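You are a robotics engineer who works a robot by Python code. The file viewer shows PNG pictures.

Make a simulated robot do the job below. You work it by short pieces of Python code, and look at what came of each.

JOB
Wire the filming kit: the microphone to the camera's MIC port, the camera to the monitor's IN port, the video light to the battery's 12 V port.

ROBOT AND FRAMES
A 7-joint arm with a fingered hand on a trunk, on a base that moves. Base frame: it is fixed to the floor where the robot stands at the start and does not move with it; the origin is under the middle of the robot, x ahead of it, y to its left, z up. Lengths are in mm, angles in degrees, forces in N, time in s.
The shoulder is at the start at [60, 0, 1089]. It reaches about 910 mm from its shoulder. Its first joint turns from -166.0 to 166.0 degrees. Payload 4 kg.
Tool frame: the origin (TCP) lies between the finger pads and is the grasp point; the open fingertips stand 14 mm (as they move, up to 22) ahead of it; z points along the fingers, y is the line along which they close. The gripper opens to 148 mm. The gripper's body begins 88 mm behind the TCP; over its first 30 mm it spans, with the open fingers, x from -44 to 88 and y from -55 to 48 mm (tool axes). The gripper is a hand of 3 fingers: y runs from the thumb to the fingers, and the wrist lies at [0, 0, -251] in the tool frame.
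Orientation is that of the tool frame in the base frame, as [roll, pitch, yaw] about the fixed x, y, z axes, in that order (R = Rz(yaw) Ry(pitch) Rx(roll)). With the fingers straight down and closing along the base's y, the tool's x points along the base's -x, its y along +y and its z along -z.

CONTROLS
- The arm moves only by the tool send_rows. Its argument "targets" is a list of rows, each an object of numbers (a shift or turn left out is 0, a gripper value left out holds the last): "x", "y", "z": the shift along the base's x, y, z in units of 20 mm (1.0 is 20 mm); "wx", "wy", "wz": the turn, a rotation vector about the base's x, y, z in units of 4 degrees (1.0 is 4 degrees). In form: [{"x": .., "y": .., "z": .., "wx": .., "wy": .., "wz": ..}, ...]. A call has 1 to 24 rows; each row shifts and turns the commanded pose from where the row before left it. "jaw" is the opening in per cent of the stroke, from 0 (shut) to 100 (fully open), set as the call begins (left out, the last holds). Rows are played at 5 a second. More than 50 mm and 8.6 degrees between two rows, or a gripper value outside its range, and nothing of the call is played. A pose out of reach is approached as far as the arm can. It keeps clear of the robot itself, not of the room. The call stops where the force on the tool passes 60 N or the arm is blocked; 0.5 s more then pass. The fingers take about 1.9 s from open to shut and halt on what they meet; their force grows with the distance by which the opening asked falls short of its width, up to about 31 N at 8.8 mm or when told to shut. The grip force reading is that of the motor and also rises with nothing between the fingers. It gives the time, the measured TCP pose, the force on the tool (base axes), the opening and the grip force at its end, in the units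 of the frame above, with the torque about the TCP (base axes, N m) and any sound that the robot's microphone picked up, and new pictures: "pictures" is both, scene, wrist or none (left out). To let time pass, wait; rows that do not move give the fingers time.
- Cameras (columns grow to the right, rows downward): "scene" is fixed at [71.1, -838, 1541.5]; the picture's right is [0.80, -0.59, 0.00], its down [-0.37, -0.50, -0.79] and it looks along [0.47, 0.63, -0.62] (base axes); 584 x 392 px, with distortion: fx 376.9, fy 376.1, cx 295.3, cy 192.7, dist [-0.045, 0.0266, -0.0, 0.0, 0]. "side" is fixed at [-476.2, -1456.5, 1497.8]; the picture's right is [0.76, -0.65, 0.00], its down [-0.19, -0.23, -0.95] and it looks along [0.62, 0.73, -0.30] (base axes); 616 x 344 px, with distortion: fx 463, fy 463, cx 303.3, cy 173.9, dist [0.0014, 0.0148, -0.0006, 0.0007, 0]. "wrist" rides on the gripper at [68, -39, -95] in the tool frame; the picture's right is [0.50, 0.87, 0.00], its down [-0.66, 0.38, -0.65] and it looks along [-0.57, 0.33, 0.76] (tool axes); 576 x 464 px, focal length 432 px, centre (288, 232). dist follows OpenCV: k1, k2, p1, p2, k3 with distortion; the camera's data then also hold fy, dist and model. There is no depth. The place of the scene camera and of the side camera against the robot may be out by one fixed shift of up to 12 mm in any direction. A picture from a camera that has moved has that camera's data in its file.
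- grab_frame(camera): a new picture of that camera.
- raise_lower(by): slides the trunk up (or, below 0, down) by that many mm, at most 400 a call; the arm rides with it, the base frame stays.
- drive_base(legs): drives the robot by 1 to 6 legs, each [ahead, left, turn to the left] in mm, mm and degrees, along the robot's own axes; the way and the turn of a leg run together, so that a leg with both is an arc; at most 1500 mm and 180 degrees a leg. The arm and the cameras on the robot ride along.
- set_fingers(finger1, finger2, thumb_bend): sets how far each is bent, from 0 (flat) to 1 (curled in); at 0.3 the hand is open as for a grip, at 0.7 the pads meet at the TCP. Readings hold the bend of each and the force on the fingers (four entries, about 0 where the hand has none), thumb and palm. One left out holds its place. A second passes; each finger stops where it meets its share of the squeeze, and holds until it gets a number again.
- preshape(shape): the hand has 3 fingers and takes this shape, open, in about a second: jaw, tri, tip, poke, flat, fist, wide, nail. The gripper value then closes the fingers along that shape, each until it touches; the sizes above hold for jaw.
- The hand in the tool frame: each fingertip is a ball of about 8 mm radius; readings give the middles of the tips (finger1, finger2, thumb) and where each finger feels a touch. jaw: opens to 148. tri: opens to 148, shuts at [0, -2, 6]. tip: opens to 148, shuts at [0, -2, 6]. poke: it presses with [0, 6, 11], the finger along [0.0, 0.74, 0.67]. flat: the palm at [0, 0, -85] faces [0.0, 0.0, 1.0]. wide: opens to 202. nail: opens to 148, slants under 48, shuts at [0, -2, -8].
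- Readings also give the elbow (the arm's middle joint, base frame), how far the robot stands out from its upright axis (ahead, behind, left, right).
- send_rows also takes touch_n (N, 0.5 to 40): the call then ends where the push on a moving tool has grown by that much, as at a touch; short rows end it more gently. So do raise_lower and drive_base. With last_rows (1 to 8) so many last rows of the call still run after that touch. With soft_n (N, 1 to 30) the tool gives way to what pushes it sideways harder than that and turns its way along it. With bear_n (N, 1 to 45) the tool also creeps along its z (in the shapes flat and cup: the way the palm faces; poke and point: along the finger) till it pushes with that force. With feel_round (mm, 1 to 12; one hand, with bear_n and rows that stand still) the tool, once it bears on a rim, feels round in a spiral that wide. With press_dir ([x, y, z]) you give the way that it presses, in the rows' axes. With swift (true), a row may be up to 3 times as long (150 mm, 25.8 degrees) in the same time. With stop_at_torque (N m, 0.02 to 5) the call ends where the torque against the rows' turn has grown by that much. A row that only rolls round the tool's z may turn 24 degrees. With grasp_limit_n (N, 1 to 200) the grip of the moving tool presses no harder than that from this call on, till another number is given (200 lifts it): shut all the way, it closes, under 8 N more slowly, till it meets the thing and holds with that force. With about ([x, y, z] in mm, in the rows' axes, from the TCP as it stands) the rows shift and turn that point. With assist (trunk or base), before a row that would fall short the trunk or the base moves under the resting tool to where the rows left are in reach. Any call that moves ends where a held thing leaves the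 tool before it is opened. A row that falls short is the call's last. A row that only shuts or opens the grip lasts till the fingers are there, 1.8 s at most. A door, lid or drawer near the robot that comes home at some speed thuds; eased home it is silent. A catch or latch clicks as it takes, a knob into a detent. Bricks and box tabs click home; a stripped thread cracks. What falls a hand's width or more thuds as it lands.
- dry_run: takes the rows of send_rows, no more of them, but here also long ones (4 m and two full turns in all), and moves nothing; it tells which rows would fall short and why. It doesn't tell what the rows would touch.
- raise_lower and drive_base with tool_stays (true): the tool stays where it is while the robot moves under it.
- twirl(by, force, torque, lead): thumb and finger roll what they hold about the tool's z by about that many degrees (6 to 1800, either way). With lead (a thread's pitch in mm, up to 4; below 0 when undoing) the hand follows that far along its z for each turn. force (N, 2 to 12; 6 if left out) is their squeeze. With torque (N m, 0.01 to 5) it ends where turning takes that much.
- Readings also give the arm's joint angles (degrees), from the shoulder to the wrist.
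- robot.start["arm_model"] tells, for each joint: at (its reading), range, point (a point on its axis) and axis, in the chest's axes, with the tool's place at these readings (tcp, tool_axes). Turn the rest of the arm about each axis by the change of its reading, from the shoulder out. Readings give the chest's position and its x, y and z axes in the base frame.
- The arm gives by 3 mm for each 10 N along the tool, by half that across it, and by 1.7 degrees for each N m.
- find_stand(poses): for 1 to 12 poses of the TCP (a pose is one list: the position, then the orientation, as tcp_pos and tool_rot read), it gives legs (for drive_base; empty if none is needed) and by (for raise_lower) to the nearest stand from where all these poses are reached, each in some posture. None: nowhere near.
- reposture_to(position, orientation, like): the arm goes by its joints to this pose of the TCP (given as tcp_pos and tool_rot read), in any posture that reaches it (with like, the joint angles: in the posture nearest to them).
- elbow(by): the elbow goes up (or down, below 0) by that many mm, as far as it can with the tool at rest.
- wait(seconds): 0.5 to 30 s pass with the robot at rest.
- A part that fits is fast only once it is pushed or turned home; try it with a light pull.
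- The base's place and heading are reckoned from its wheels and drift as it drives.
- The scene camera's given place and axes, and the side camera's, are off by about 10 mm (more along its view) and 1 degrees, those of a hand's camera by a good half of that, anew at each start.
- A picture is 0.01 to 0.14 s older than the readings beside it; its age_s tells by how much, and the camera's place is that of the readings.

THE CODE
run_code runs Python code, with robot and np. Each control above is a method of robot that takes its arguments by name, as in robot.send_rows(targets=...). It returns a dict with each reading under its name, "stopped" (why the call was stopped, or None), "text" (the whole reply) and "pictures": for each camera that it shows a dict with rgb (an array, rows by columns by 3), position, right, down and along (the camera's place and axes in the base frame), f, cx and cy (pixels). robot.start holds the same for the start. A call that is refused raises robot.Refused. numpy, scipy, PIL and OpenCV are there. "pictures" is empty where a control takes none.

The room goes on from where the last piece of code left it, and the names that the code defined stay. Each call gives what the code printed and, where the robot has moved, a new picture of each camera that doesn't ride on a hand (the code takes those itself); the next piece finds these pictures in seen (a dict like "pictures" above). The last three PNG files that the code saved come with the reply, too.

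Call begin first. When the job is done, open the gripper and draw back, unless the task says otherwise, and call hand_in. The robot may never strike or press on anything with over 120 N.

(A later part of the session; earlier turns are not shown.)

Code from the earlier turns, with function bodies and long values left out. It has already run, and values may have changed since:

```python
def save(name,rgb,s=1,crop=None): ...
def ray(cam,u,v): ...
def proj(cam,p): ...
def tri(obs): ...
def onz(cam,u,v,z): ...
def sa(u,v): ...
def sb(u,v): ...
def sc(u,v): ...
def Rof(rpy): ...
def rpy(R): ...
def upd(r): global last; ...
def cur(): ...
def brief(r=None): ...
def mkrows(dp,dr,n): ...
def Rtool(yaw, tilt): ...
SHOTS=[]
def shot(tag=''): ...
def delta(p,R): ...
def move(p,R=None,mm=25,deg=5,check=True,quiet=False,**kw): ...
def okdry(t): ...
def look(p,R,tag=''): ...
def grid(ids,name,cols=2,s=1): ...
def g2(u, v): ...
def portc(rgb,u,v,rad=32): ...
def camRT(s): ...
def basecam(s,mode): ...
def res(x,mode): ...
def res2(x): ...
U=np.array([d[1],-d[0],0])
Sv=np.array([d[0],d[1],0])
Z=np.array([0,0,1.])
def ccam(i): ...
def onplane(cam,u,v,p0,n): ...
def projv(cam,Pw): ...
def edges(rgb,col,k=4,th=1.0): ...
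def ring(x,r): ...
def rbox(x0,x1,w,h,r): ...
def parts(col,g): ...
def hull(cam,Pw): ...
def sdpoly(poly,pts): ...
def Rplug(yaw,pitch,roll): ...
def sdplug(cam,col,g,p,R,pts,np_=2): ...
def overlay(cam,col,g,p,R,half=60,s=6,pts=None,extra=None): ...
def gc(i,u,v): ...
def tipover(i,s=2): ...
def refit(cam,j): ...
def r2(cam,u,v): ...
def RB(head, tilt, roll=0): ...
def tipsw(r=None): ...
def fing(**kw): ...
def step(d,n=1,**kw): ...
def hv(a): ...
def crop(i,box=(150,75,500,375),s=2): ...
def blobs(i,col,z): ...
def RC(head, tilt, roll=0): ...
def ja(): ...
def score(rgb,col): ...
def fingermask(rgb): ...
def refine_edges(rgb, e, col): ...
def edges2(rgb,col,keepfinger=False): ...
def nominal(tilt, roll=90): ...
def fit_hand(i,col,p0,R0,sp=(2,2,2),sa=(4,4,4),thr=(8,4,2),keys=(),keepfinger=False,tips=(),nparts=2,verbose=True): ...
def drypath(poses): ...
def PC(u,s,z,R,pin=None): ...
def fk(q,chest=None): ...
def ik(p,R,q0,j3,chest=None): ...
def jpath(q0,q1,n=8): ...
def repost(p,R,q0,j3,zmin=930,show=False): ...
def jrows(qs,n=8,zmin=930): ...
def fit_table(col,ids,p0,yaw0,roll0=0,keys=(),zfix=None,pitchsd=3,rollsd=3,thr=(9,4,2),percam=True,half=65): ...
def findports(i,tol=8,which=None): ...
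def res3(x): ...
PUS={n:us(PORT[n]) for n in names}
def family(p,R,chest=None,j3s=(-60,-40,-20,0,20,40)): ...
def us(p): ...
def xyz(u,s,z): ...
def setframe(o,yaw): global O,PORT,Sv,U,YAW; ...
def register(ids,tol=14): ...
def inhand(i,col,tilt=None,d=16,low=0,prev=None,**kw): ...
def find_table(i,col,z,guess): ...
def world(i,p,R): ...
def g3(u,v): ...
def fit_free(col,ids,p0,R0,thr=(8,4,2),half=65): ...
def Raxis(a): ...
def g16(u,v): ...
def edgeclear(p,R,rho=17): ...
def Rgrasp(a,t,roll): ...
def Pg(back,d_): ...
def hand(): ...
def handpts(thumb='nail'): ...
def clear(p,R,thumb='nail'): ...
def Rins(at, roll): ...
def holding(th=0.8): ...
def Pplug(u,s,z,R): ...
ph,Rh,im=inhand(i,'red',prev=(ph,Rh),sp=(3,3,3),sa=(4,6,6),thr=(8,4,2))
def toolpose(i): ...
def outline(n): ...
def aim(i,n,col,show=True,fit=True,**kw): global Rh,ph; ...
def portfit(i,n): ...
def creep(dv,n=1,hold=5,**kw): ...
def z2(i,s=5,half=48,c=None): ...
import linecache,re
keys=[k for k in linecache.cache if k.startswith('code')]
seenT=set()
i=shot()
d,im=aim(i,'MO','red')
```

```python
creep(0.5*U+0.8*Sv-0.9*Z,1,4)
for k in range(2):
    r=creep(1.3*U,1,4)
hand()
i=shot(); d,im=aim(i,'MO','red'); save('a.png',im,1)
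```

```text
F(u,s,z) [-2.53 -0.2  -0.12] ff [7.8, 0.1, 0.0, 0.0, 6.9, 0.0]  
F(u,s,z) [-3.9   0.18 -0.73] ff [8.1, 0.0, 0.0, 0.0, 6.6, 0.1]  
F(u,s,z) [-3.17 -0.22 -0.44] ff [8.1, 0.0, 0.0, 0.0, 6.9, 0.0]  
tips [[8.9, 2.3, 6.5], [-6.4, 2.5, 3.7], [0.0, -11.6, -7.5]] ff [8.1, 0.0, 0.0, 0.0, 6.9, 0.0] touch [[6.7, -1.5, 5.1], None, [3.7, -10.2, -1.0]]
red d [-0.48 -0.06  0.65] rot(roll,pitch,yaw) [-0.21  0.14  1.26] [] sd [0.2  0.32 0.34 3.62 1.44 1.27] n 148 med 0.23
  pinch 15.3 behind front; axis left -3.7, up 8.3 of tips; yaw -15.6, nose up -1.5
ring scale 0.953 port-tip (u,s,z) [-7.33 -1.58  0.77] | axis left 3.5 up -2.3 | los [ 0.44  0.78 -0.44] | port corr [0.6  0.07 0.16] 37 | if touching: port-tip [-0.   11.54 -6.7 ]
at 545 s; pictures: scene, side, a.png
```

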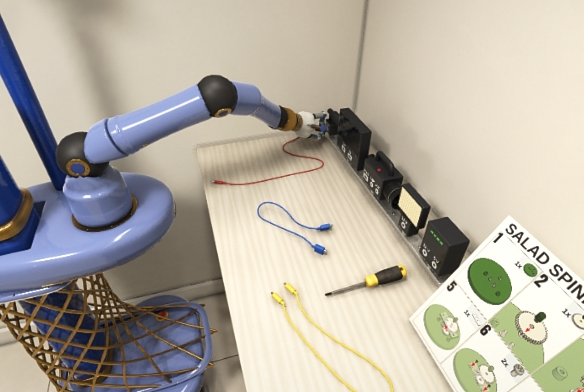

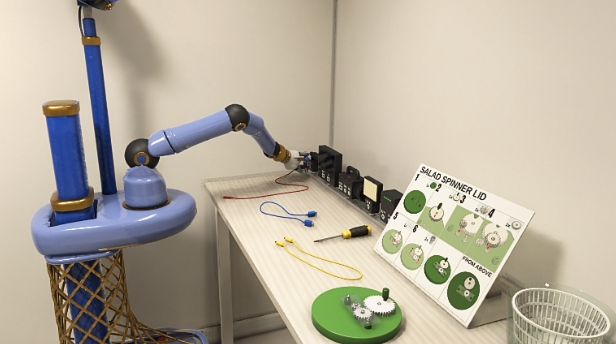

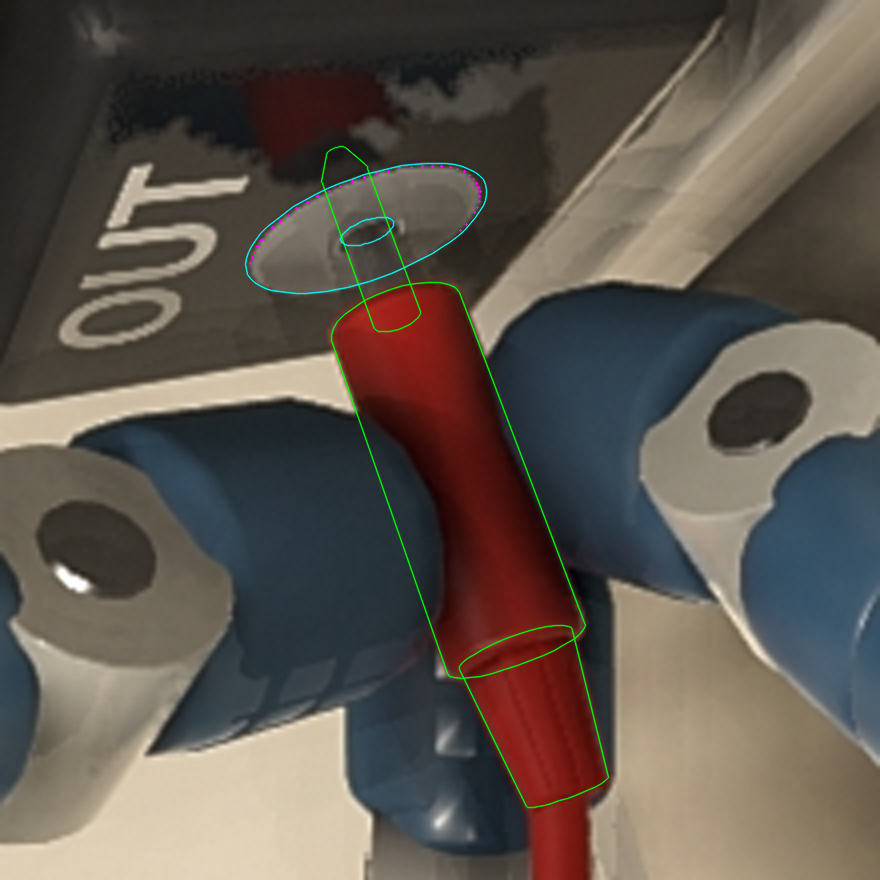

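```python
for k in range(5):
    r=creep(1.3*U,1,4)
    mf=np.array(r.get('mean force',r['ft_force']))
    if mf@U<-8: break
hand()
i=shot(); d,im=aim(i,'MO','red'); save('a.png',im,1)
```

```text
F(u,s,z) [-3.94  0.13 -0.09] ff [8.1, 0.0, 0.0, 0.0, 7.4, 0.0]  
F(u,s,z) [-5.24  0.27 -0.86] ff [8.5, 0.1, 0.0, 0.1, 7.2, 0.0]  
F(u,s,z) [-6.15  0.38  0.13] ff [8.6, 0.0, 0.0, 0.0, 7.5, 0.0]  
F(u,s,z) [-6.5   0.43 -0.31] ff [8.8, 0.0, 0.0, 0.0, 7.4, 0.0]  
F(u,s,z) [-5.37  0.27  0.18] ff [8.5, 0.1, 0.0, 0.0, 7.8, 0.0]  
tips [[8.1, 3.1, 6.6], [-5.9, 2.5, 5.5], [0.0, -11.6, -7.5]] ff [8.5, 0.1, 0.0, 0.0, 7.8, 0.0] touch [[5.8, -1.6, 5.1], None, [4.4, -9.8, 1.0]]
red d [-3.57  0.94 -0.99] rot(roll,pitch,yaw) [-0.39 -1.    0.55] [] sd [0.12 0.   0.16 3.44 1.41 1.12] n 140 med 0.27
  pinch 11.4 behind front; axis left -3.1, up 8.0 of tips; yaw -15.0, nose up -0.4
ring scale 0.973 port-tip (u,s,z) [-9.03 -1.87  0.58] | axis left 3.7 up -1.2 | los [ 0.41  0.79 -0.45] | port corr [0.46 0.13 0.39] 9 | if touching: port-tip [ 0.   15.58 -9.27]
at 551 s; pictures: scene, side, a.png
```

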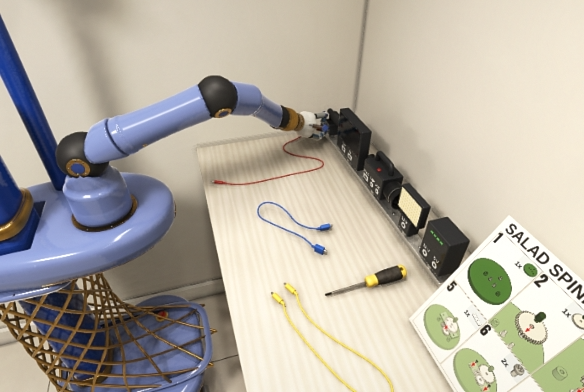

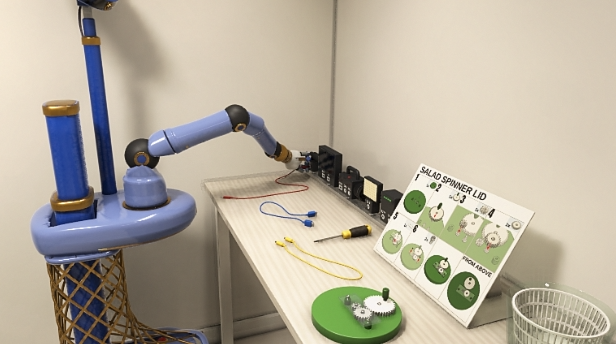

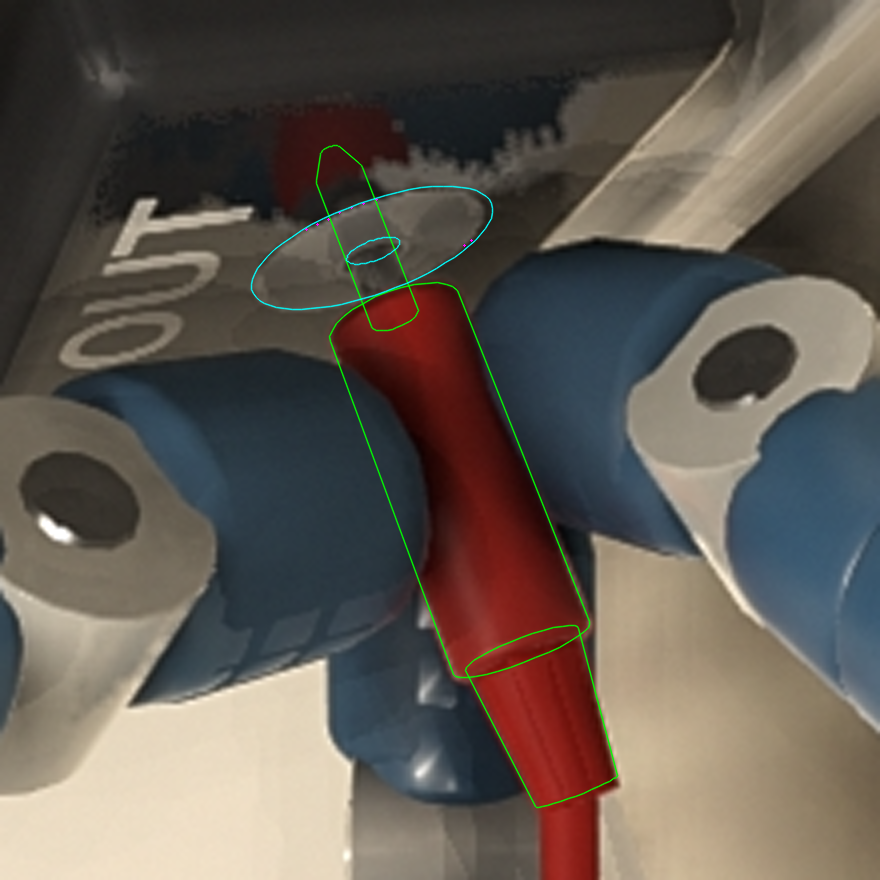

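```python
creep(-1.0*U,1,3); creep(-1.0*U,1,3)
fing(finger1=0.665,finger2=0.665); creep(np.zeros(3),1,3); hand()
i=shot(); d,im=aim(i,'MO','red'); save('a.png',im,1)
```

```text
F(u,s,z) [-4.29  0.61  0.27] ff [8.1, 0.0, 0.0, 0.0, 7.5, 0.1]  
F(u,s,z) [-1.83  0.11 -1.23] ff [7.7, 0.0, 0.0, 0.1, 5.5, 0.0]  
bend [0.65, 0.66, 0.6] tips [[14.6, 5.9, 7.0], [-13.0, 7.8, 5.2], [-0.2, -13.0, -6.4]] ff [0.0, 0.0, 0.1, 0.0, 0.4, 0.1] g 0.8 F [-0.2, -0.1, -0.3] None
F(u,s,z) [ 0.24 -0.47  0.41] ff [0.1, 0.1, 0.1, 0.1, 0.5, 0.0]  
tips [[13.7, 8.1, 6.6], [-13.0, 7.8, 5.2], [-0.2, -13.0, -6.4]] ff [0.1, 0.1, 0.1, 0.1, 0.5, 0.0] touch [None, None, [2.0, -5.9, -3.1]]
red d [-0.04 -0.6  -0.  ] rot(roll,pitch,yaw) [ 1.47  0.12 -0.03] [] sd [0.17 0.33 0.38 3.58 1.5  1.27] n 177 med 0.17
  pinch 14.4 behind front; axis left -3.6, up 12.1 of tips; yaw -15.1, nose up -0.6
ring scale 0.978 port-tip (u,s,z) [-8.55 -0.98  0.88] | axis left 3.7 up -1.3 | los [ 0.41  0.79 -0.45] | port corr [0.28 0.22 0.5 ] 22 | if touching: port-tip [-0.   15.45 -8.52]
at 555 s; pictures: scene, side, a.png
```

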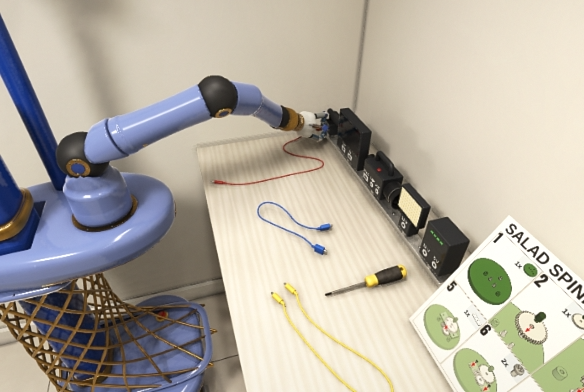

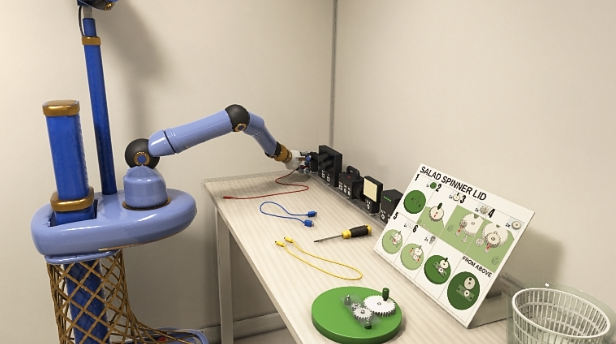

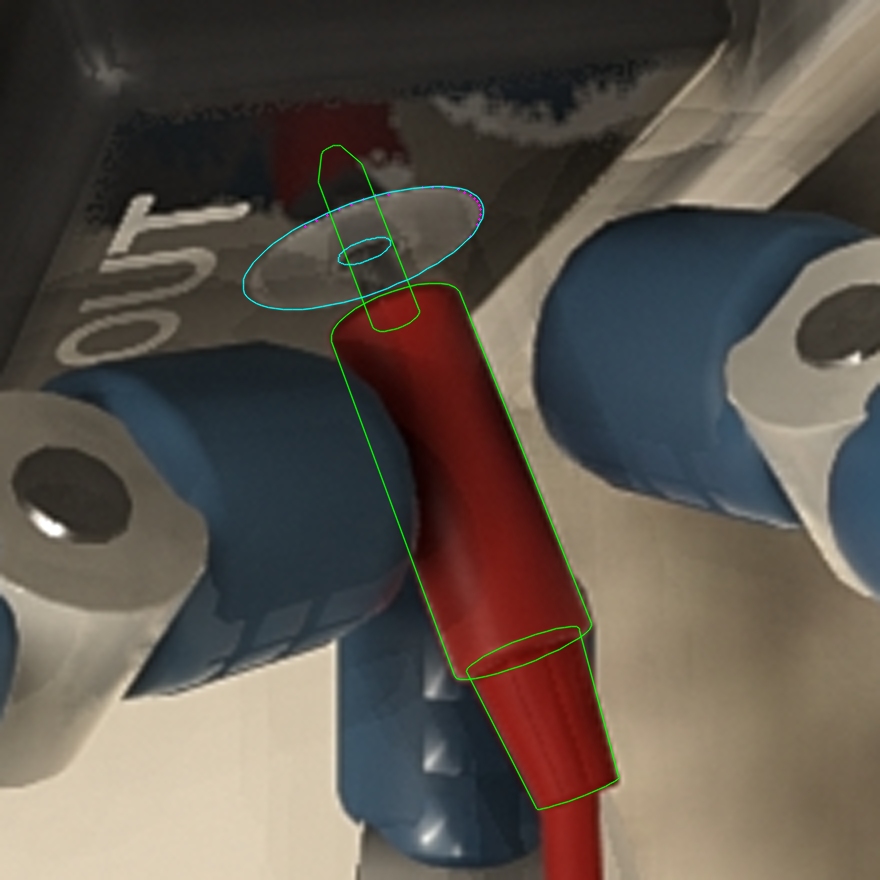

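```python
p,R=cur(); Pf=p+R@ph; Aw=R@Rh[:,0]; Rw=R@Rh
print(us(Pf), np.array([U,Sv,Z])@Aw, PUS['MO'])
fing(finger1=0.64,finger2=0.64)
def athe(th): return np.array([0,-np.sin(np.radians(th)),np.cos(np.radians(th))])
pinT=np.array([0,5.0,6.5])
Rn=Rins(athe(37),40)
tgt=Pf-Aw*30-Rn@pinT
print('clear',clear(tgt,Rn),clear(p,R))
print('delta',np.array([U,Sv,Z])@(tgt-p))
# first lift the thumb off the plug
nth=R@np.array([-0.12,-0.8,-0.58])
step(nth*4,1)
move(tgt,Rn,mm=5,deg=3)
p,R=cur(); ph=R.T@(Pf-p); Rh=R.T@Rw
i=shot(); d,im=aim(i,'MO','red'); save('a.png',im,1); hand(); ja()
```

```text
[818.81 364.32 899.35] [ 1.    0.06 -0.02] [825.33 363.97 900.11]
bend [0.64, 0.64, 0.6] tips [[16.8, 9.1, 5.3], [-16.4, 9.9, 6.1], [-0.2, -13.0, -6.4]] ff [0.0, 0.1, 0.0, 0.0, 0.4, 0.0] g 0.1 F [-0.2, -0.8, 1.3] None
clear face 28 th kn, table 18 f0 kn, wall 60 f1 kn face 9 f0 tip, table 22 f0 kn, wall 56 f1 kn
delta [-16.94 -10.52   7.41]
t 555.9 p [878.9, 85.1, 902.4] rot [-121.3, 16.5, -89.9] F [0.1, -0.4, 0.2] T [-0.01, -0.03, -0.02] w 15.4 g 0.1 stop None
t 558.4 p [860.7, 80.4, 904.9] rot [-127.1, 39.8, -109.4] F [0.6, -0.4, -0.6] T [-0.01, -0.01, -0.01] w 15.4 g 0.0 stop None
red d [ 1.32 -0.99 -0.84] rot(roll,pitch,yaw) [-0.13 -1.97 -0.28] [] sd [0.43 0.39 0.27 3.66 0.85 1.25] n 158 med 0.17
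  pinch 33.1 behind front; axis left 0.1, up 1.9 of tips; yaw 2.8, nose up 0.3
ring scale 0.963 port-tip (u,s,z) [-9.09 -1.37  0.33] | axis left 2.8 up 0.5 | los [ 0.62  0.76 -0.19] | port corr [ 0.75 -0.49 -0.4 ] 51 | if touching: port-tip [-0.    9.91 -2.4 ]
tips [[16.8, 9.1, 5.3], [-16.4, 9.9, 6.1], [-0.3, -12.4, -6.1]] ff [0.0, 0.0, 0.1, 0.1, 0.0, 0.0] touch None
J [14.3, 71.5, 56.3, 87.2, 26.6, -30.9, 150.7] elbow [ 418.69   30.04 1176.1 ]
at 558 s; pictures: scene, side, a.png
```

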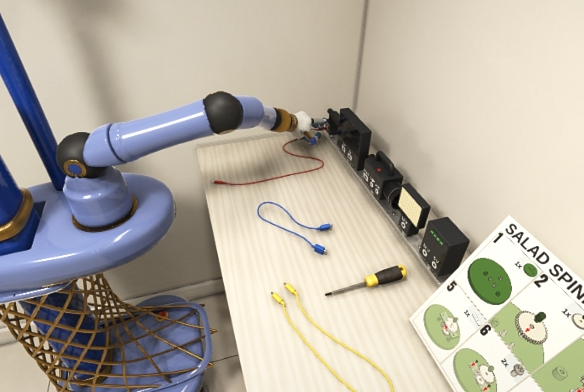

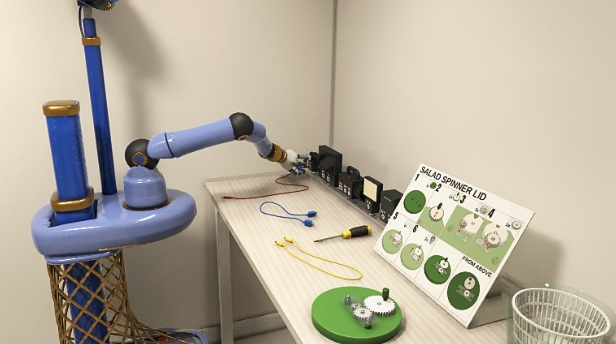

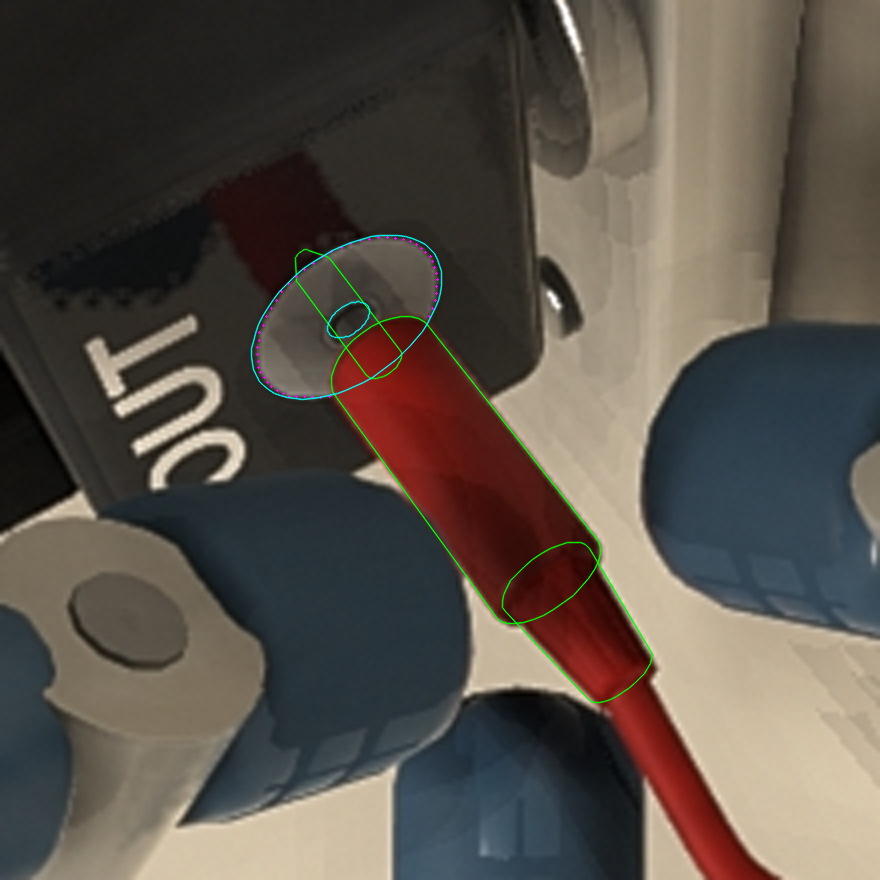

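```python
def off(pt):
    a=Rh[:,0]; d=np.array(pt)-ph; al=d@a; return -al, d-al*a
b,o=off(pinT); print(b,o)
p,R=cur(); step(-R@o*0.8,1); p2,R2=cur(); ph=R2.T@(p+R@ph-p2)
fing(finger1=0.68,finger2=0.68)
fing(finger1=0.7,finger2=0.7); creep(np.zeros(3),1,3); hand()
i=shot(); d,im=aim(i,'MO','red'); save('a.png',im,1)
```

```text
29.798675989452747 [ 0.07 -1.05 -0.74]
t 559.0 p [860.9, 83.0, 905.6] rot [-126.9, 39.8, -109.3] F [0.0, 0.4, -0.5] T [0.0, 0.02, -0.01] w 15.4 g 0.0 stop None
bend [0.68, 0.68, 0.6] tips [[11.1, 5.7, 6.2], [-8.6, 5.7, 7.0], [-0.3, -12.4, -6.1]] ff [1.3, 1.9, 0.0, 0.0, 0.1, 0.1] g 1.4 F [0.2, 0.7, 0.0] None
bend [0.68, 0.68, 0.6] tips [[9.2, 2.6, 6.5], [-8.5, 3.4, 8.2], [-0.3, -12.4, -6.1]] ff [7.9, 8.6, 0.0, 0.0, 0.1, 0.0] g 8.1 F [-4.2, 1.6, 0.5] None
F(u,s,z) [-4.73  0.85  0.  ] ff [7.9, 8.9, 0.0, 0.0, 0.1, 0.0]  
tips [[9.2, 2.6, 6.5], [-8.0, 3.6, 7.6], [-0.3, -12.4, -6.1]] ff [7.9, 8.9, 0.0, 0.0, 0.1, 0.0] touch [[4.1, 2.2, 7.6], [-3.3, 2.2, 7.3], None]
red d [1.34 0.04 1.98] rot(roll,pitch,yaw) [0.9  0.6  0.14] [] sd [0.58 0.57 0.4  3.76 1.24 1.74] n 120 med 0.23
  pinch 30.1 behind front; axis left -1.0, up 0.7 of tips; yaw 2.7, nose up -0.3
ring scale 0.963 port-tip (u,s,z) [-8.6  -0.52 -0.03] | axis left 3.4 up -0.1 | los [ 0.63  0.75 -0.18] | port corr [ 0.79 -0.47 -0.14] 48 | if touching: port-tip [-0.    9.77 -2.49]
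at 562 s; pictures: scene, side, a.png
```

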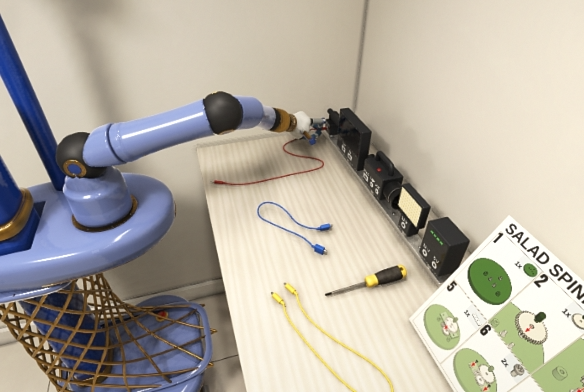

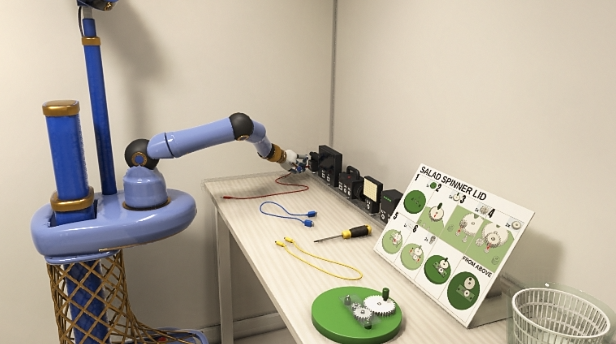

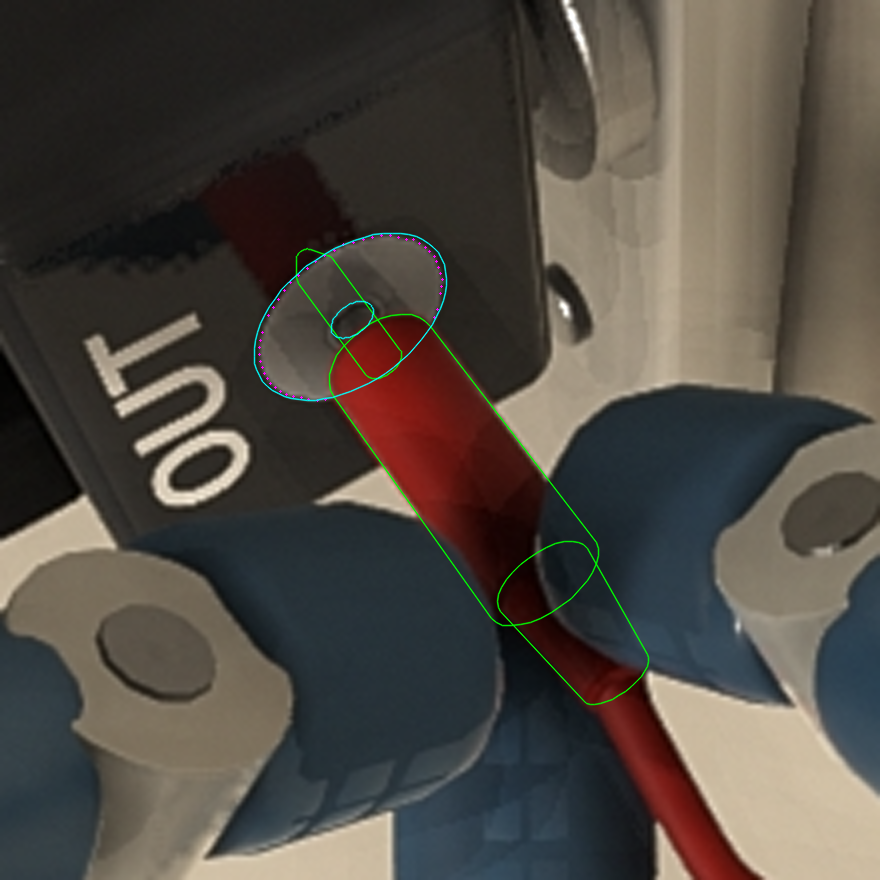

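```python
def pushin(n,lim=14,st=1.3,comp=True):
    lat=np.zeros(3)
    for k in range(n):
        r=creep(st*U+lat,1,4)
        mf=np.array(r.get('mean force',r['ft_force']))
        l=mf-U*(mf@U); lat=np.clip(l*0.25,-0.6,0.6) if (comp and np.linalg.norm(l)>1.0) else np.zeros(3)
        if mf@U<-lim or r['stopped']: break
    return r
r=pushin(4); hand()
i=shot(); d,im=aim(i,'MO','red'); save('a.png',im,1)
```

```text
F(u,s,z) [-6.08  0.71  0.39] ff [8.2, 9.3, 0.1, 0.0, 0.0, 0.0]  
F(u,s,z) [-3.47  0.12 -0.12] ff [7.1, 6.4, 0.1, 0.0, 0.0, 0.0]  
F(u,s,z) [-6.47  0.27  0.35] ff [9.0, 10.6, 0.0, 0.1, 0.1, 0.0]  
F(u,s,z) [-6.2  -0.25 -0.11] ff [8.8, 8.3, 0.0, 0.0, 0.0, 0.0]  
tips [[8.2, 5.5, 5.9], [-10.4, 5.2, 5.6], [-0.3, -12.4, -6.1]] ff [8.8, 8.3, 0.0, 0.0, 0.0, 0.0] touch [[3.2, 3.1, 7.2], [-5.2, 3.7, 6.8], None]
red d [ 2.22 -1.12  1.5 ] rot(roll,pitch,yaw) [-0.    2.23 -1.07] [] sd [0.76 0.79 0.52 3.94 1.57 2.25] n 79 med 0.14
  pinch 34.6 behind front; axis left -2.3, up 4.6 of tips; yaw 0.9, nose up -2.0
ring scale 0.966 port-tip (u,s,z) [-15.69   0.61   0.21] | axis left 3.3 up -2.7 | los [ 0.64  0.74 -0.18] | port corr [0.09 0.24 0.67] 43 | if touching: port-tip [-0.   18.77 -4.13]
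at 567 s; pictures: scene, side, a.png
```

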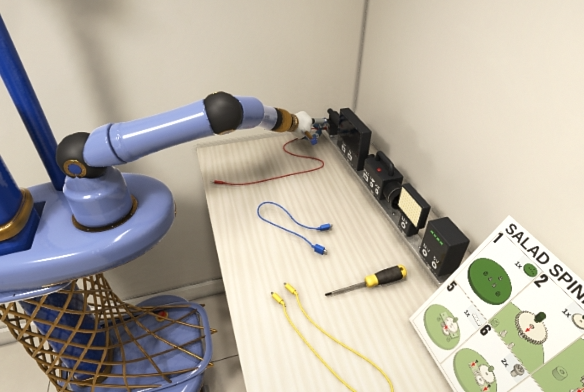

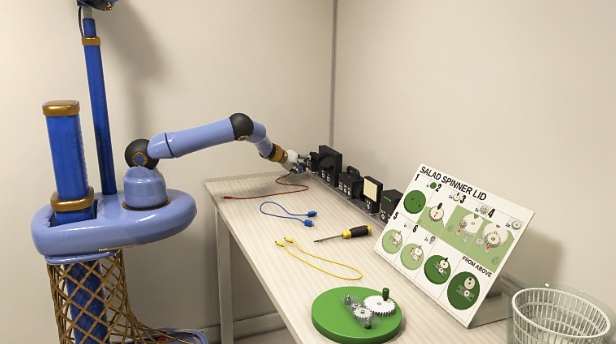

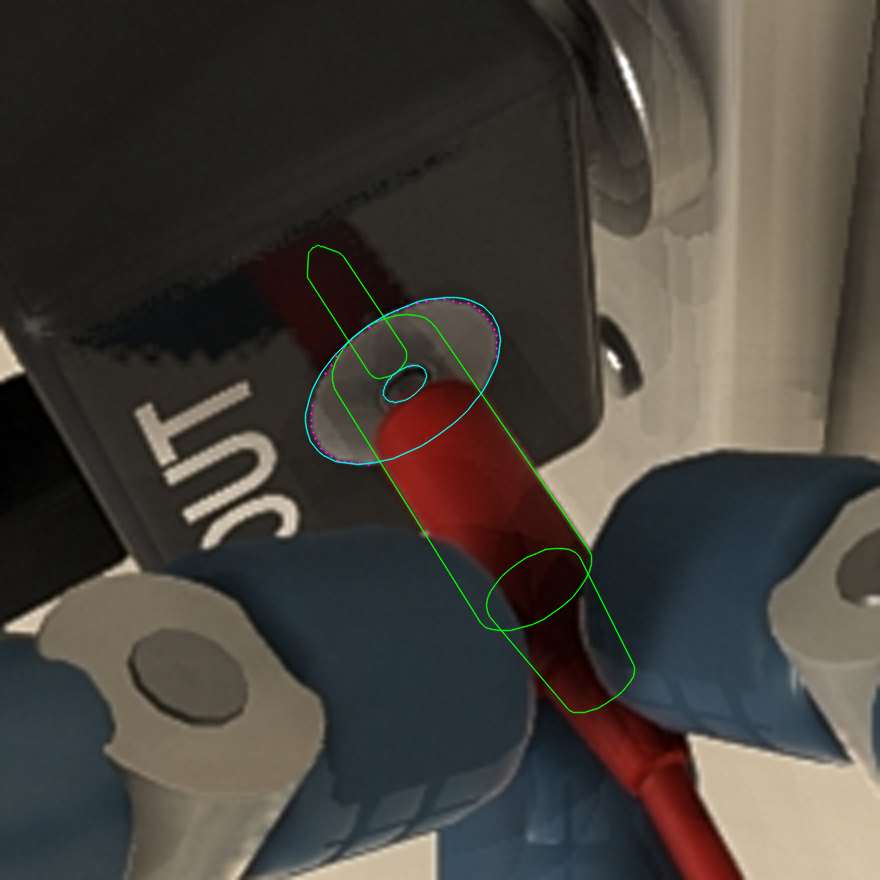

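```python
def refit(i,col='red'):
    global ph,Rh
    s=SHOTS[i]; p0=s['R'].T@(Pf-s['p']); R0=s['R'].T@Rw
    ph,Rh,_=inhand(i,col,prev=(p0,R0),sp=(3,2,2),sa=(4,3,3),thr=(16,8,4,2))
Pf=xyz(819.8,364.3,899.6)
creep(-1.5*U,1,3)
i=shot(); refit(i); d,im=aim(i,'MO','red'); save('a.png',im,1)
for k in range(3):
    creep(0.8*Sv,1,4)
i=shot(); refit(i); d,im=aim(i,'MO','red'); save('b.png',im,1); hand()
```

```text
F(u,s,z) [-3.29  0.62  0.09] ff [7.9, 7.8, 0.0, 0.0, 0.0, 0.0]  
red d [-0.29 -0.2   0.32] rot(roll,pitch,yaw) [ 1.43  1.08 -0.3 ] [] sd [0.6  0.55 0.37 3.75 1.15 1.7 ] n 103 med 0.22
  pinch 27.1 behind front; axis left -2.0, up 2.6 of tips; yaw 1.6, nose up -2.5
red d [-0.08 -0.07  0.04] rot(roll,pitch,yaw) [0.86 0.13 0.18] [] sd [0.59 0.54 0.37 3.78 1.17 1.65] n 103 med 0.22
  pinch 27.0 behind front; axis left -2.1, up 2.7 of tips; yaw 1.7, nose up -2.7
ring scale 0.966 port-tip (u,s,z) [-8.92 -0.29  0.03] | axis left 4.1 up -2.5 | los [ 0.62  0.77 -0.18] | port corr [ 0.25 -0.04 -0.  ] 46 | if touching: port-tip [ 0.   10.79 -2.6 ]
F(u,s,z) [-2.62  0.34 -0.21] ff [8.4, 7.4, 0.0, 0.0, 0.1, 0.0]  
F(u,s,z) [-4.11 -0.64 -0.19] ff [9.2, 7.5, 0.0, 0.1, 0.1, 0.1]  
F(u,s,z) [-3.64 -0.84 -0.33] ff [8.8, 7.4, 0.0, 0.0, 0.0, 0.0]  
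red d [-0.14 -0.36  0.67] rot(roll,pitch,yaw) [ 1.07 -0.02 -2.05] [] sd [0.56 0.52 0.35 3.8  1.16 1.73] n 109 med 0.24
  pinch 26.9 behind front; axis left -2.7, up 3.6 of tips; yaw 0.3, nose up -0.9
red d [ 0.02 -0.05  0.03] rot(roll,pitch,yaw) [ 0.85 -0.48 -0.7 ] [] sd [0.53 0.53 0.35 3.82 1.21 1.74] n 109 med 0.23
  pinch 27.0 behind front; axis left -2.5, up 3.4 of tips; yaw -0.3, nose up -0.2
ring scale 0.962 port-tip (u,s,z) [-8.85  0.4  -0.18] | axis left 1.0 up -1.9 | los [ 0.63  0.76 -0.18] | port corr [ 0.12 -0.04 -0.52] 42 | if touching: port-tip [ 0.   11.09 -2.71]
tips [[7.8, 4.0, 6.7], [-10.7, 3.5, 6.4], [-0.3, -12.4, -6.1]] ff [8.8, 7.4, 0.0, 0.0, 0.0, 0.0] touch [[2.8, 1.5, 7.8], [-3.9, 2.5, 6.2], None]
at 571 s; pictures: scene, side, a.png, b.png
```

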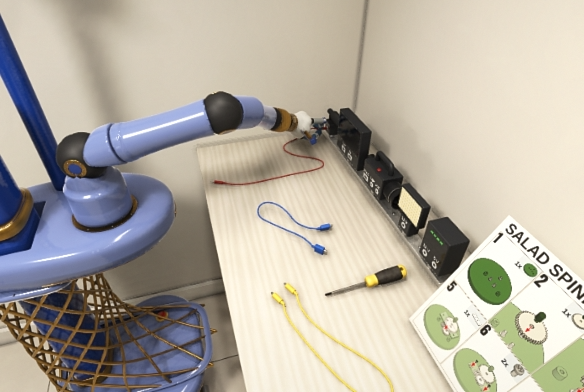

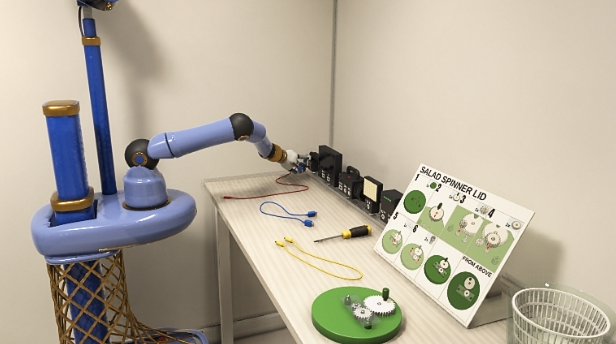

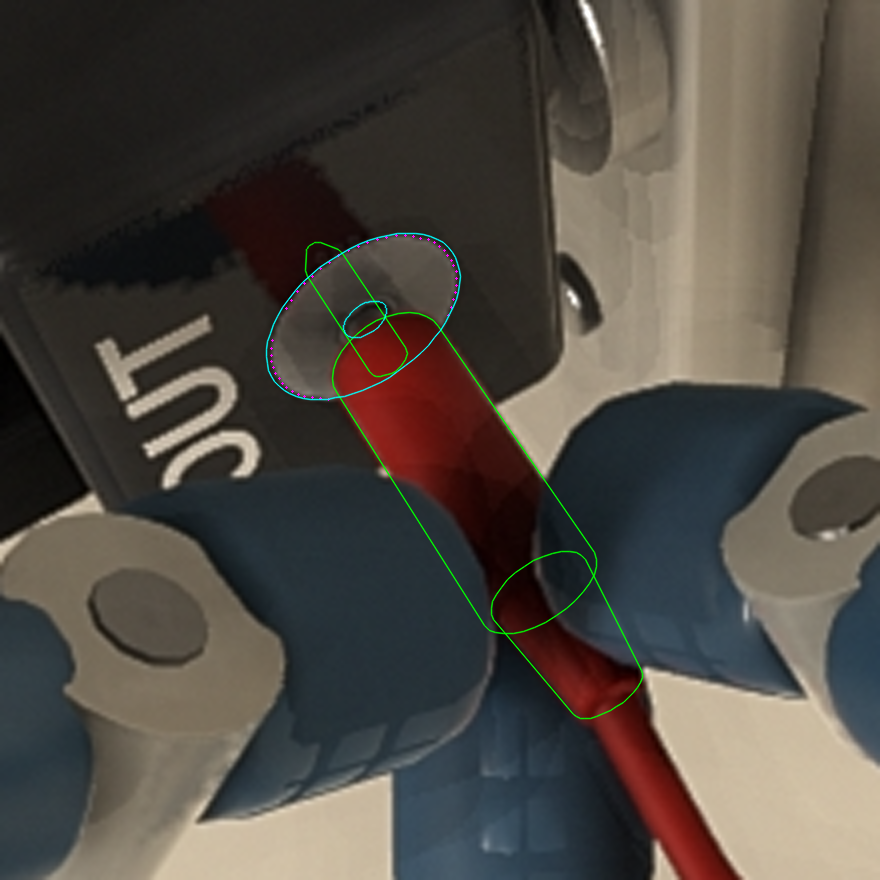

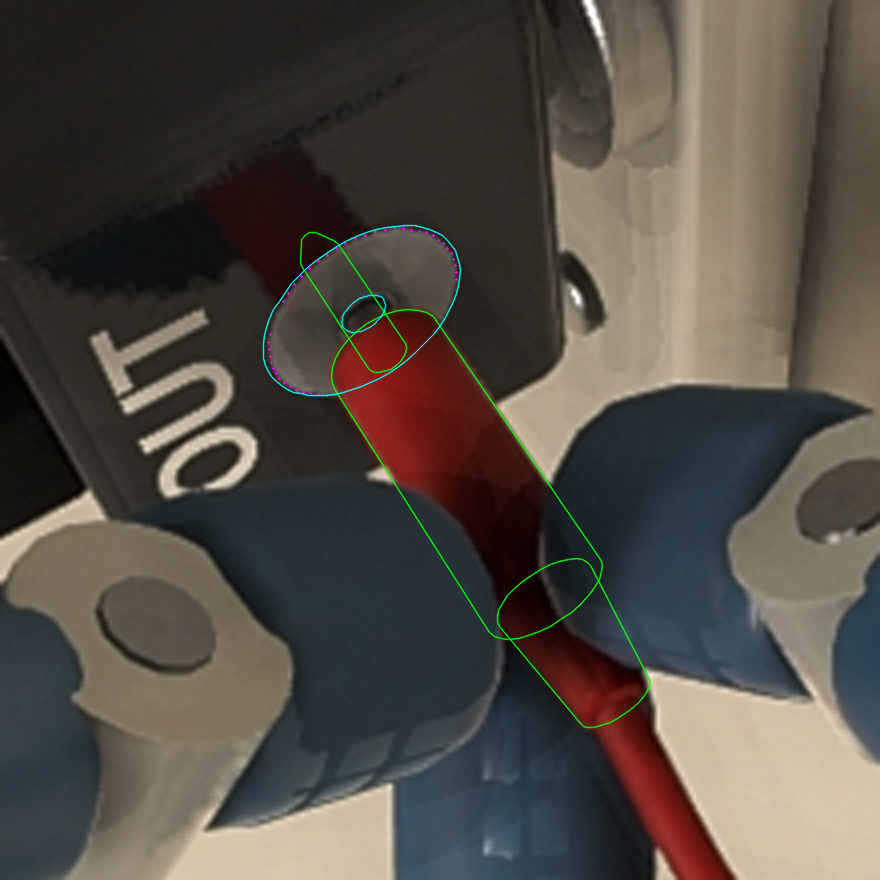

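```python
creep(-0.5*Sv-0.6*Z,1,3)
fing(finger1=0.71,finger2=0.71); creep(np.zeros(3),1,3); hand()
i=shot(); refit(i); d,im=aim(i,'MO','red'); save('a.png',im,1)
```

```text
F(u,s,z) [-3.91 -0.58 -0.18] ff [8.9, 8.0, 0.1, 0.0, 0.0, 0.0]  
bend [0.69, 0.7, 0.6] tips [[10.6, 3.6, 6.4], [-6.6, 3.4, 6.3], [-0.3, -12.4, -6.1]] ff [13.5, 14.1, 0.1, 0.0, 0.1, 0.0] g 14.4 F [-4.2, 3.0, -0.1] None
F(u,s,z) [-5.09  0.65  0.05] ff [13.4, 14.3, 0.1, 0.0, 0.1, 0.0]  
tips [[10.6, 3.6, 6.4], [-6.6, 3.4, 6.3], [-0.3, -12.4, -6.1]] ff [13.4, 14.3, 0.1, 0.0, 0.1, 0.0] touch [[5.4, 2.0, 7.5], [-2.5, 2.8, 6.6], None]
red d [-0.38 -0.44  0.89] rot(roll,pitch,yaw) [ 0.9  -1.34 -0.22] [] sd [0.62 0.62 0.42 3.76 1.43 2.01] n 114 med 0.25
  pinch 27.8 behind front; axis left -0.7, up 2.7 of tips; yaw 2.4, nose up -0.0
red d [-0.15 -0.2   0.14] rot(roll,pitch,yaw) [ 0.69 -0.46 -0.6 ] [] sd [0.6  0.61 0.44 3.76 1.46 1.99] n 115 med 0.25
  pinch 27.7 behind front; axis left -0.7, up 2.6 of tips; yaw 2.0, nose up 0.6
ring scale 0.965 port-tip (u,s,z) [-9.    0.27 -0.19] | axis left 2.3 up 0.1 | los [ 0.63  0.76 -0.18] | port corr [ 0.01  0.09 -0.22] 46 | if touching: port-tip [ 0.   11.1  -2.75]
at 574 s; pictures: scene, side, a.png
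```

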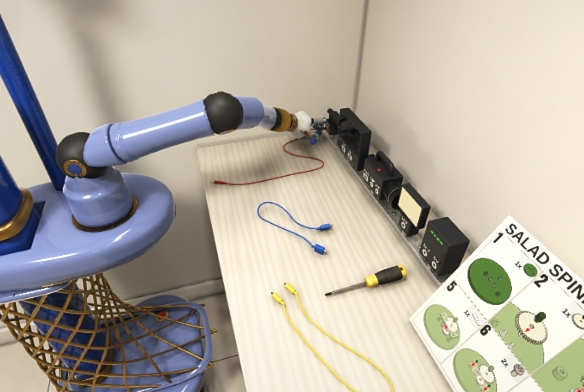

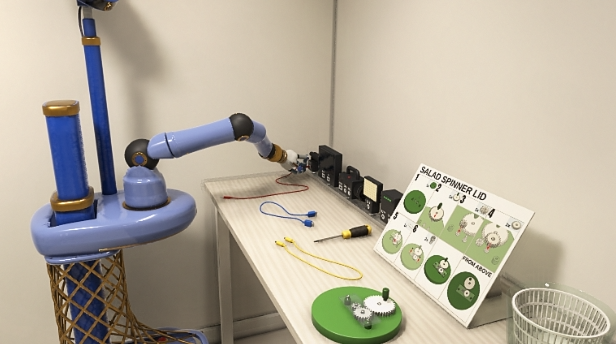

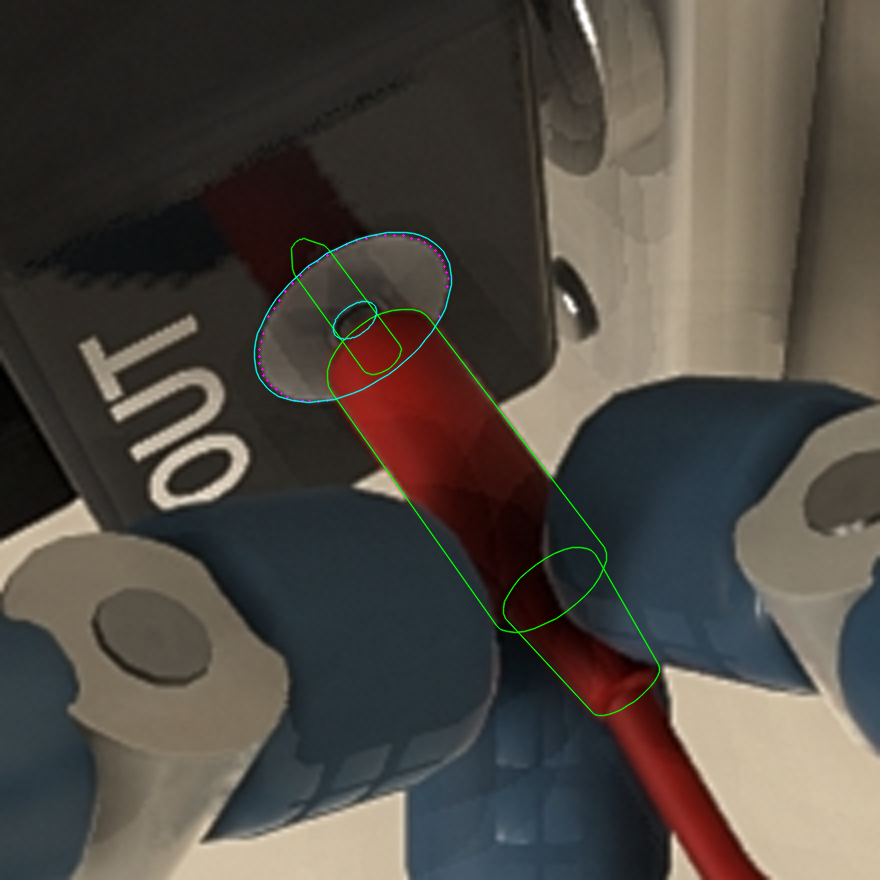

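```python
creep(0.6*Sv+0.8*U,1,3)
r=pushin(4); hand()
i=shot(); refit(i); d,im=aim(i,'MO','red'); save('a.png',im,1)
```

```text
F(u,s,z) [-4.76  0.94  0.06] ff [13.4, 14.1, 0.1, 0.0, 0.1, 0.0]  
F(u,s,z) [-5.62 -0.64 -0.11] ff [13.2, 11.6, 0.0, 0.1, 0.0, 0.0]  
F(u,s,z) [-8.8  -1.51  0.06] ff [14.9, 12.1, 0.0, 0.0, 0.0, 0.1]  
F(u,s,z) [-8.52 -0.15 -0.06] ff [13.9, 12.7, 0.0, 0.0, 0.0, 0.1]  ['heard: snap']
F(u,s,z) [-8.84  0.68 -0.01] ff [14.4, 12.8, 0.0, 0.0, 0.0, 0.1]  
tips [[10.1, 1.7, 5.5], [-7.4, 2.9, 5.4], [-0.3, -12.4, -6.1]] ff [14.4, 12.8, 0.0, 0.0, 0.0, 0.1] touch [[4.5, 0.0, 7.3], [-2.4, 1.3, 5.8], None]
red d [ 1.59 -1.3   1.32] rot(roll,pitch,yaw) [-1.48  1.5   0.28] [] sd [0.69 0.69 0.45 3.68 1.36 2.07] n 93 med 0.15
  pinch 27.2 behind front; axis left -1.6, up 3.5 of tips; yaw 2.0, nose up -2.7
red d [-0.18 -0.14  0.08] rot(roll,pitch,yaw) [-1.07  0.35  0.5 ] [] sd [0.66 0.65 0.39 3.71 1.32 2.11] n 93 med 0.15
  pinch 27.0 behind front; axis left -1.9, up 3.8 of tips; yaw 2.3, nose up -3.3
ring scale 0.970 port-tip (u,s,z) [-11.76   0.2    0.11] | axis left 5.1 up -2.8 | los [ 0.63  0.76 -0.18] | port corr [-0.06  0.2   0.14] 33 | if touching: port-tip [-0.   14.45 -3.3 ]
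at 579 s; pictures: scene, side, a.png
```

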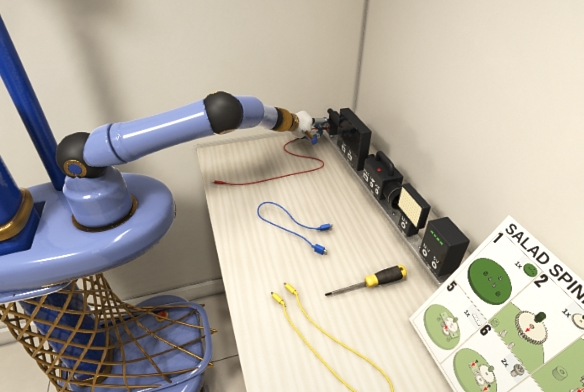

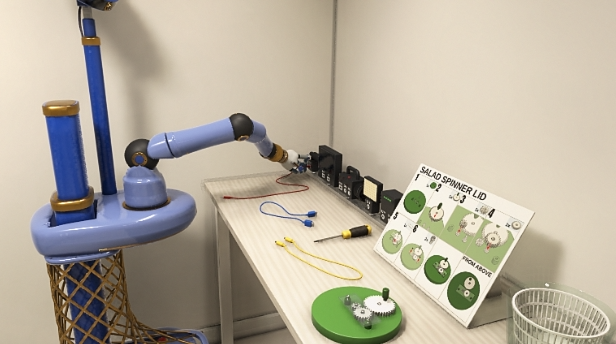

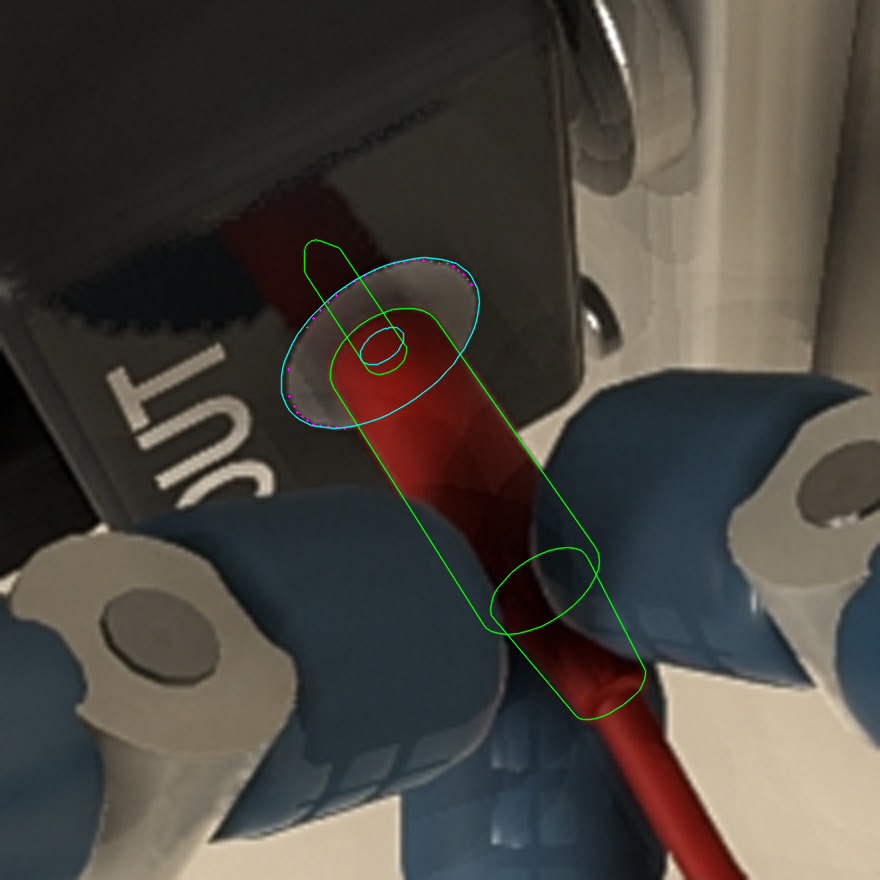

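```python
Pf=xyz(822.8,364.3,899.9)
for k in range(3):
    r=creep(1.2*U+(0.4*Sv-0.4*Z if k==0 else 0),1,4)
    i=shot(); refit(i); d,im=aim(i,'MO','red')
    if np.array(r['mean force'])@U<-12: break
save('a.png',im,1); hand()
```

```text
F(u,s,z) [-8.69 -0.67  0.09] ff [13.6, 12.0, 0.0, 0.1, 0.1, 0.0]  
red d [ 0.47 -0.24  0.17] rot(roll,pitch,yaw) [ 0.76  0.17 -0.8 ] [] sd [0.59 0.56 0.36 3.78 1.25 1.79] n 99 med 0.1
  pinch 27.6 behind front; axis left -2.0, up 5.0 of tips; yaw 1.5, nose up -1.4
red d [ 0.03  0.01 -0.01] rot(roll,pitch,yaw) [ 0.55 -0.18 -0.26] [] sd [0.57 0.54 0.35 3.8  1.26 1.77] n 99 med 0.1
  pinch 27.7 behind front; axis left -1.9, up 4.8 of tips; yaw 1.3, nose up -1.1
ring scale 0.971 port-tip (u,s,z) [-13.07  -0.31   0.1 ] | axis left 2.8 up -1.7 | los [ 0.62  0.76 -0.17] | port corr [-0.18  0.14 -0.41] 31 | if touching: port-tip [-0.   15.75 -3.53]
F(u,s,z) [-10.04   0.79  -0.07] ff [12.7, 10.2, 0.0, 0.0, 0.0, 0.0]  
red d [ 0.48 -1.79  0.31] rot(roll,pitch,yaw) [-1.22  1.13  0.66] [] sd [0.62 0.62 0.4  3.67 1.35 2.05] n 98 med 0.12
  pinch 25.6 behind front; axis left -1.8, up 6.9 of tips; yaw 2.5, nose up -2.5
red d [-0.16 -0.12  0.07] rot(roll,pitch,yaw) [-0.7   0.35  0.51] [] sd [0.61 0.6  0.36 3.72 1.32 2.07] n 98 med 0.11
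  pinch 25.3 behind front; axis left -2.0, up 7.2 of tips; yaw 2.8, nose up -3.0
ring scale 0.966 port-tip (u,s,z) [-12.3    0.04   0.15] | axis left 5.4 up -2.4 | los [ 0.63  0.76 -0.18] | port corr [ 0.33 -0.11 -0.12] 20 | if touching: port-tip [-0.   14.91 -3.28]
F(u,s,z) [-12.45   2.63   0.1 ] ff [13.8, 10.8, 0.1, 0.0, 0.0, 0.0]  
red d [ 0.59 -1.81  0.43] rot(roll,pitch,yaw) [0.63 1.11 0.43] [] sd [0.67 0.67 0.42 3.75 1.42 2.05] n 94 med 0.1
  pinch 26.1 behind front; axis left -1.4, up 6.9 of tips; yaw 2.4, nose up -2.5
red d [-0.22 -0.18  0.11] rot(roll,pitch,yaw) [0.45 0.38 0.45] [] sd [0.65 0.63 0.39 3.73 1.43 2.04] n 94 med 0.09
  pinch 25.8 behind front; axis left -1.7, up 7.3 of tips; yaw 2.7, nose up -3.0
ring scale 0.969 port-tip (u,s,z) [-12.36   0.15   0.11] | axis left 5.2 up -2.5 | los [ 0.63  0.76 -0.18] | port corr [ 0.35 -0.13 -0.05] 21 | if touching: port-tip [ 0.   15.16 -3.36]
tips [[10.2, 3.4, 5.4], [-5.9, 4.3, 6.0], [-0.3, -12.4, -6.1]] ff [13.8, 10.8, 0.1, 0.0, 0.0, 0.0] touch [[6.3, -0.3, 5.3], [-1.7, 0.4, 7.2], None]
at 583 s; pictures: scene, side, a.png
```

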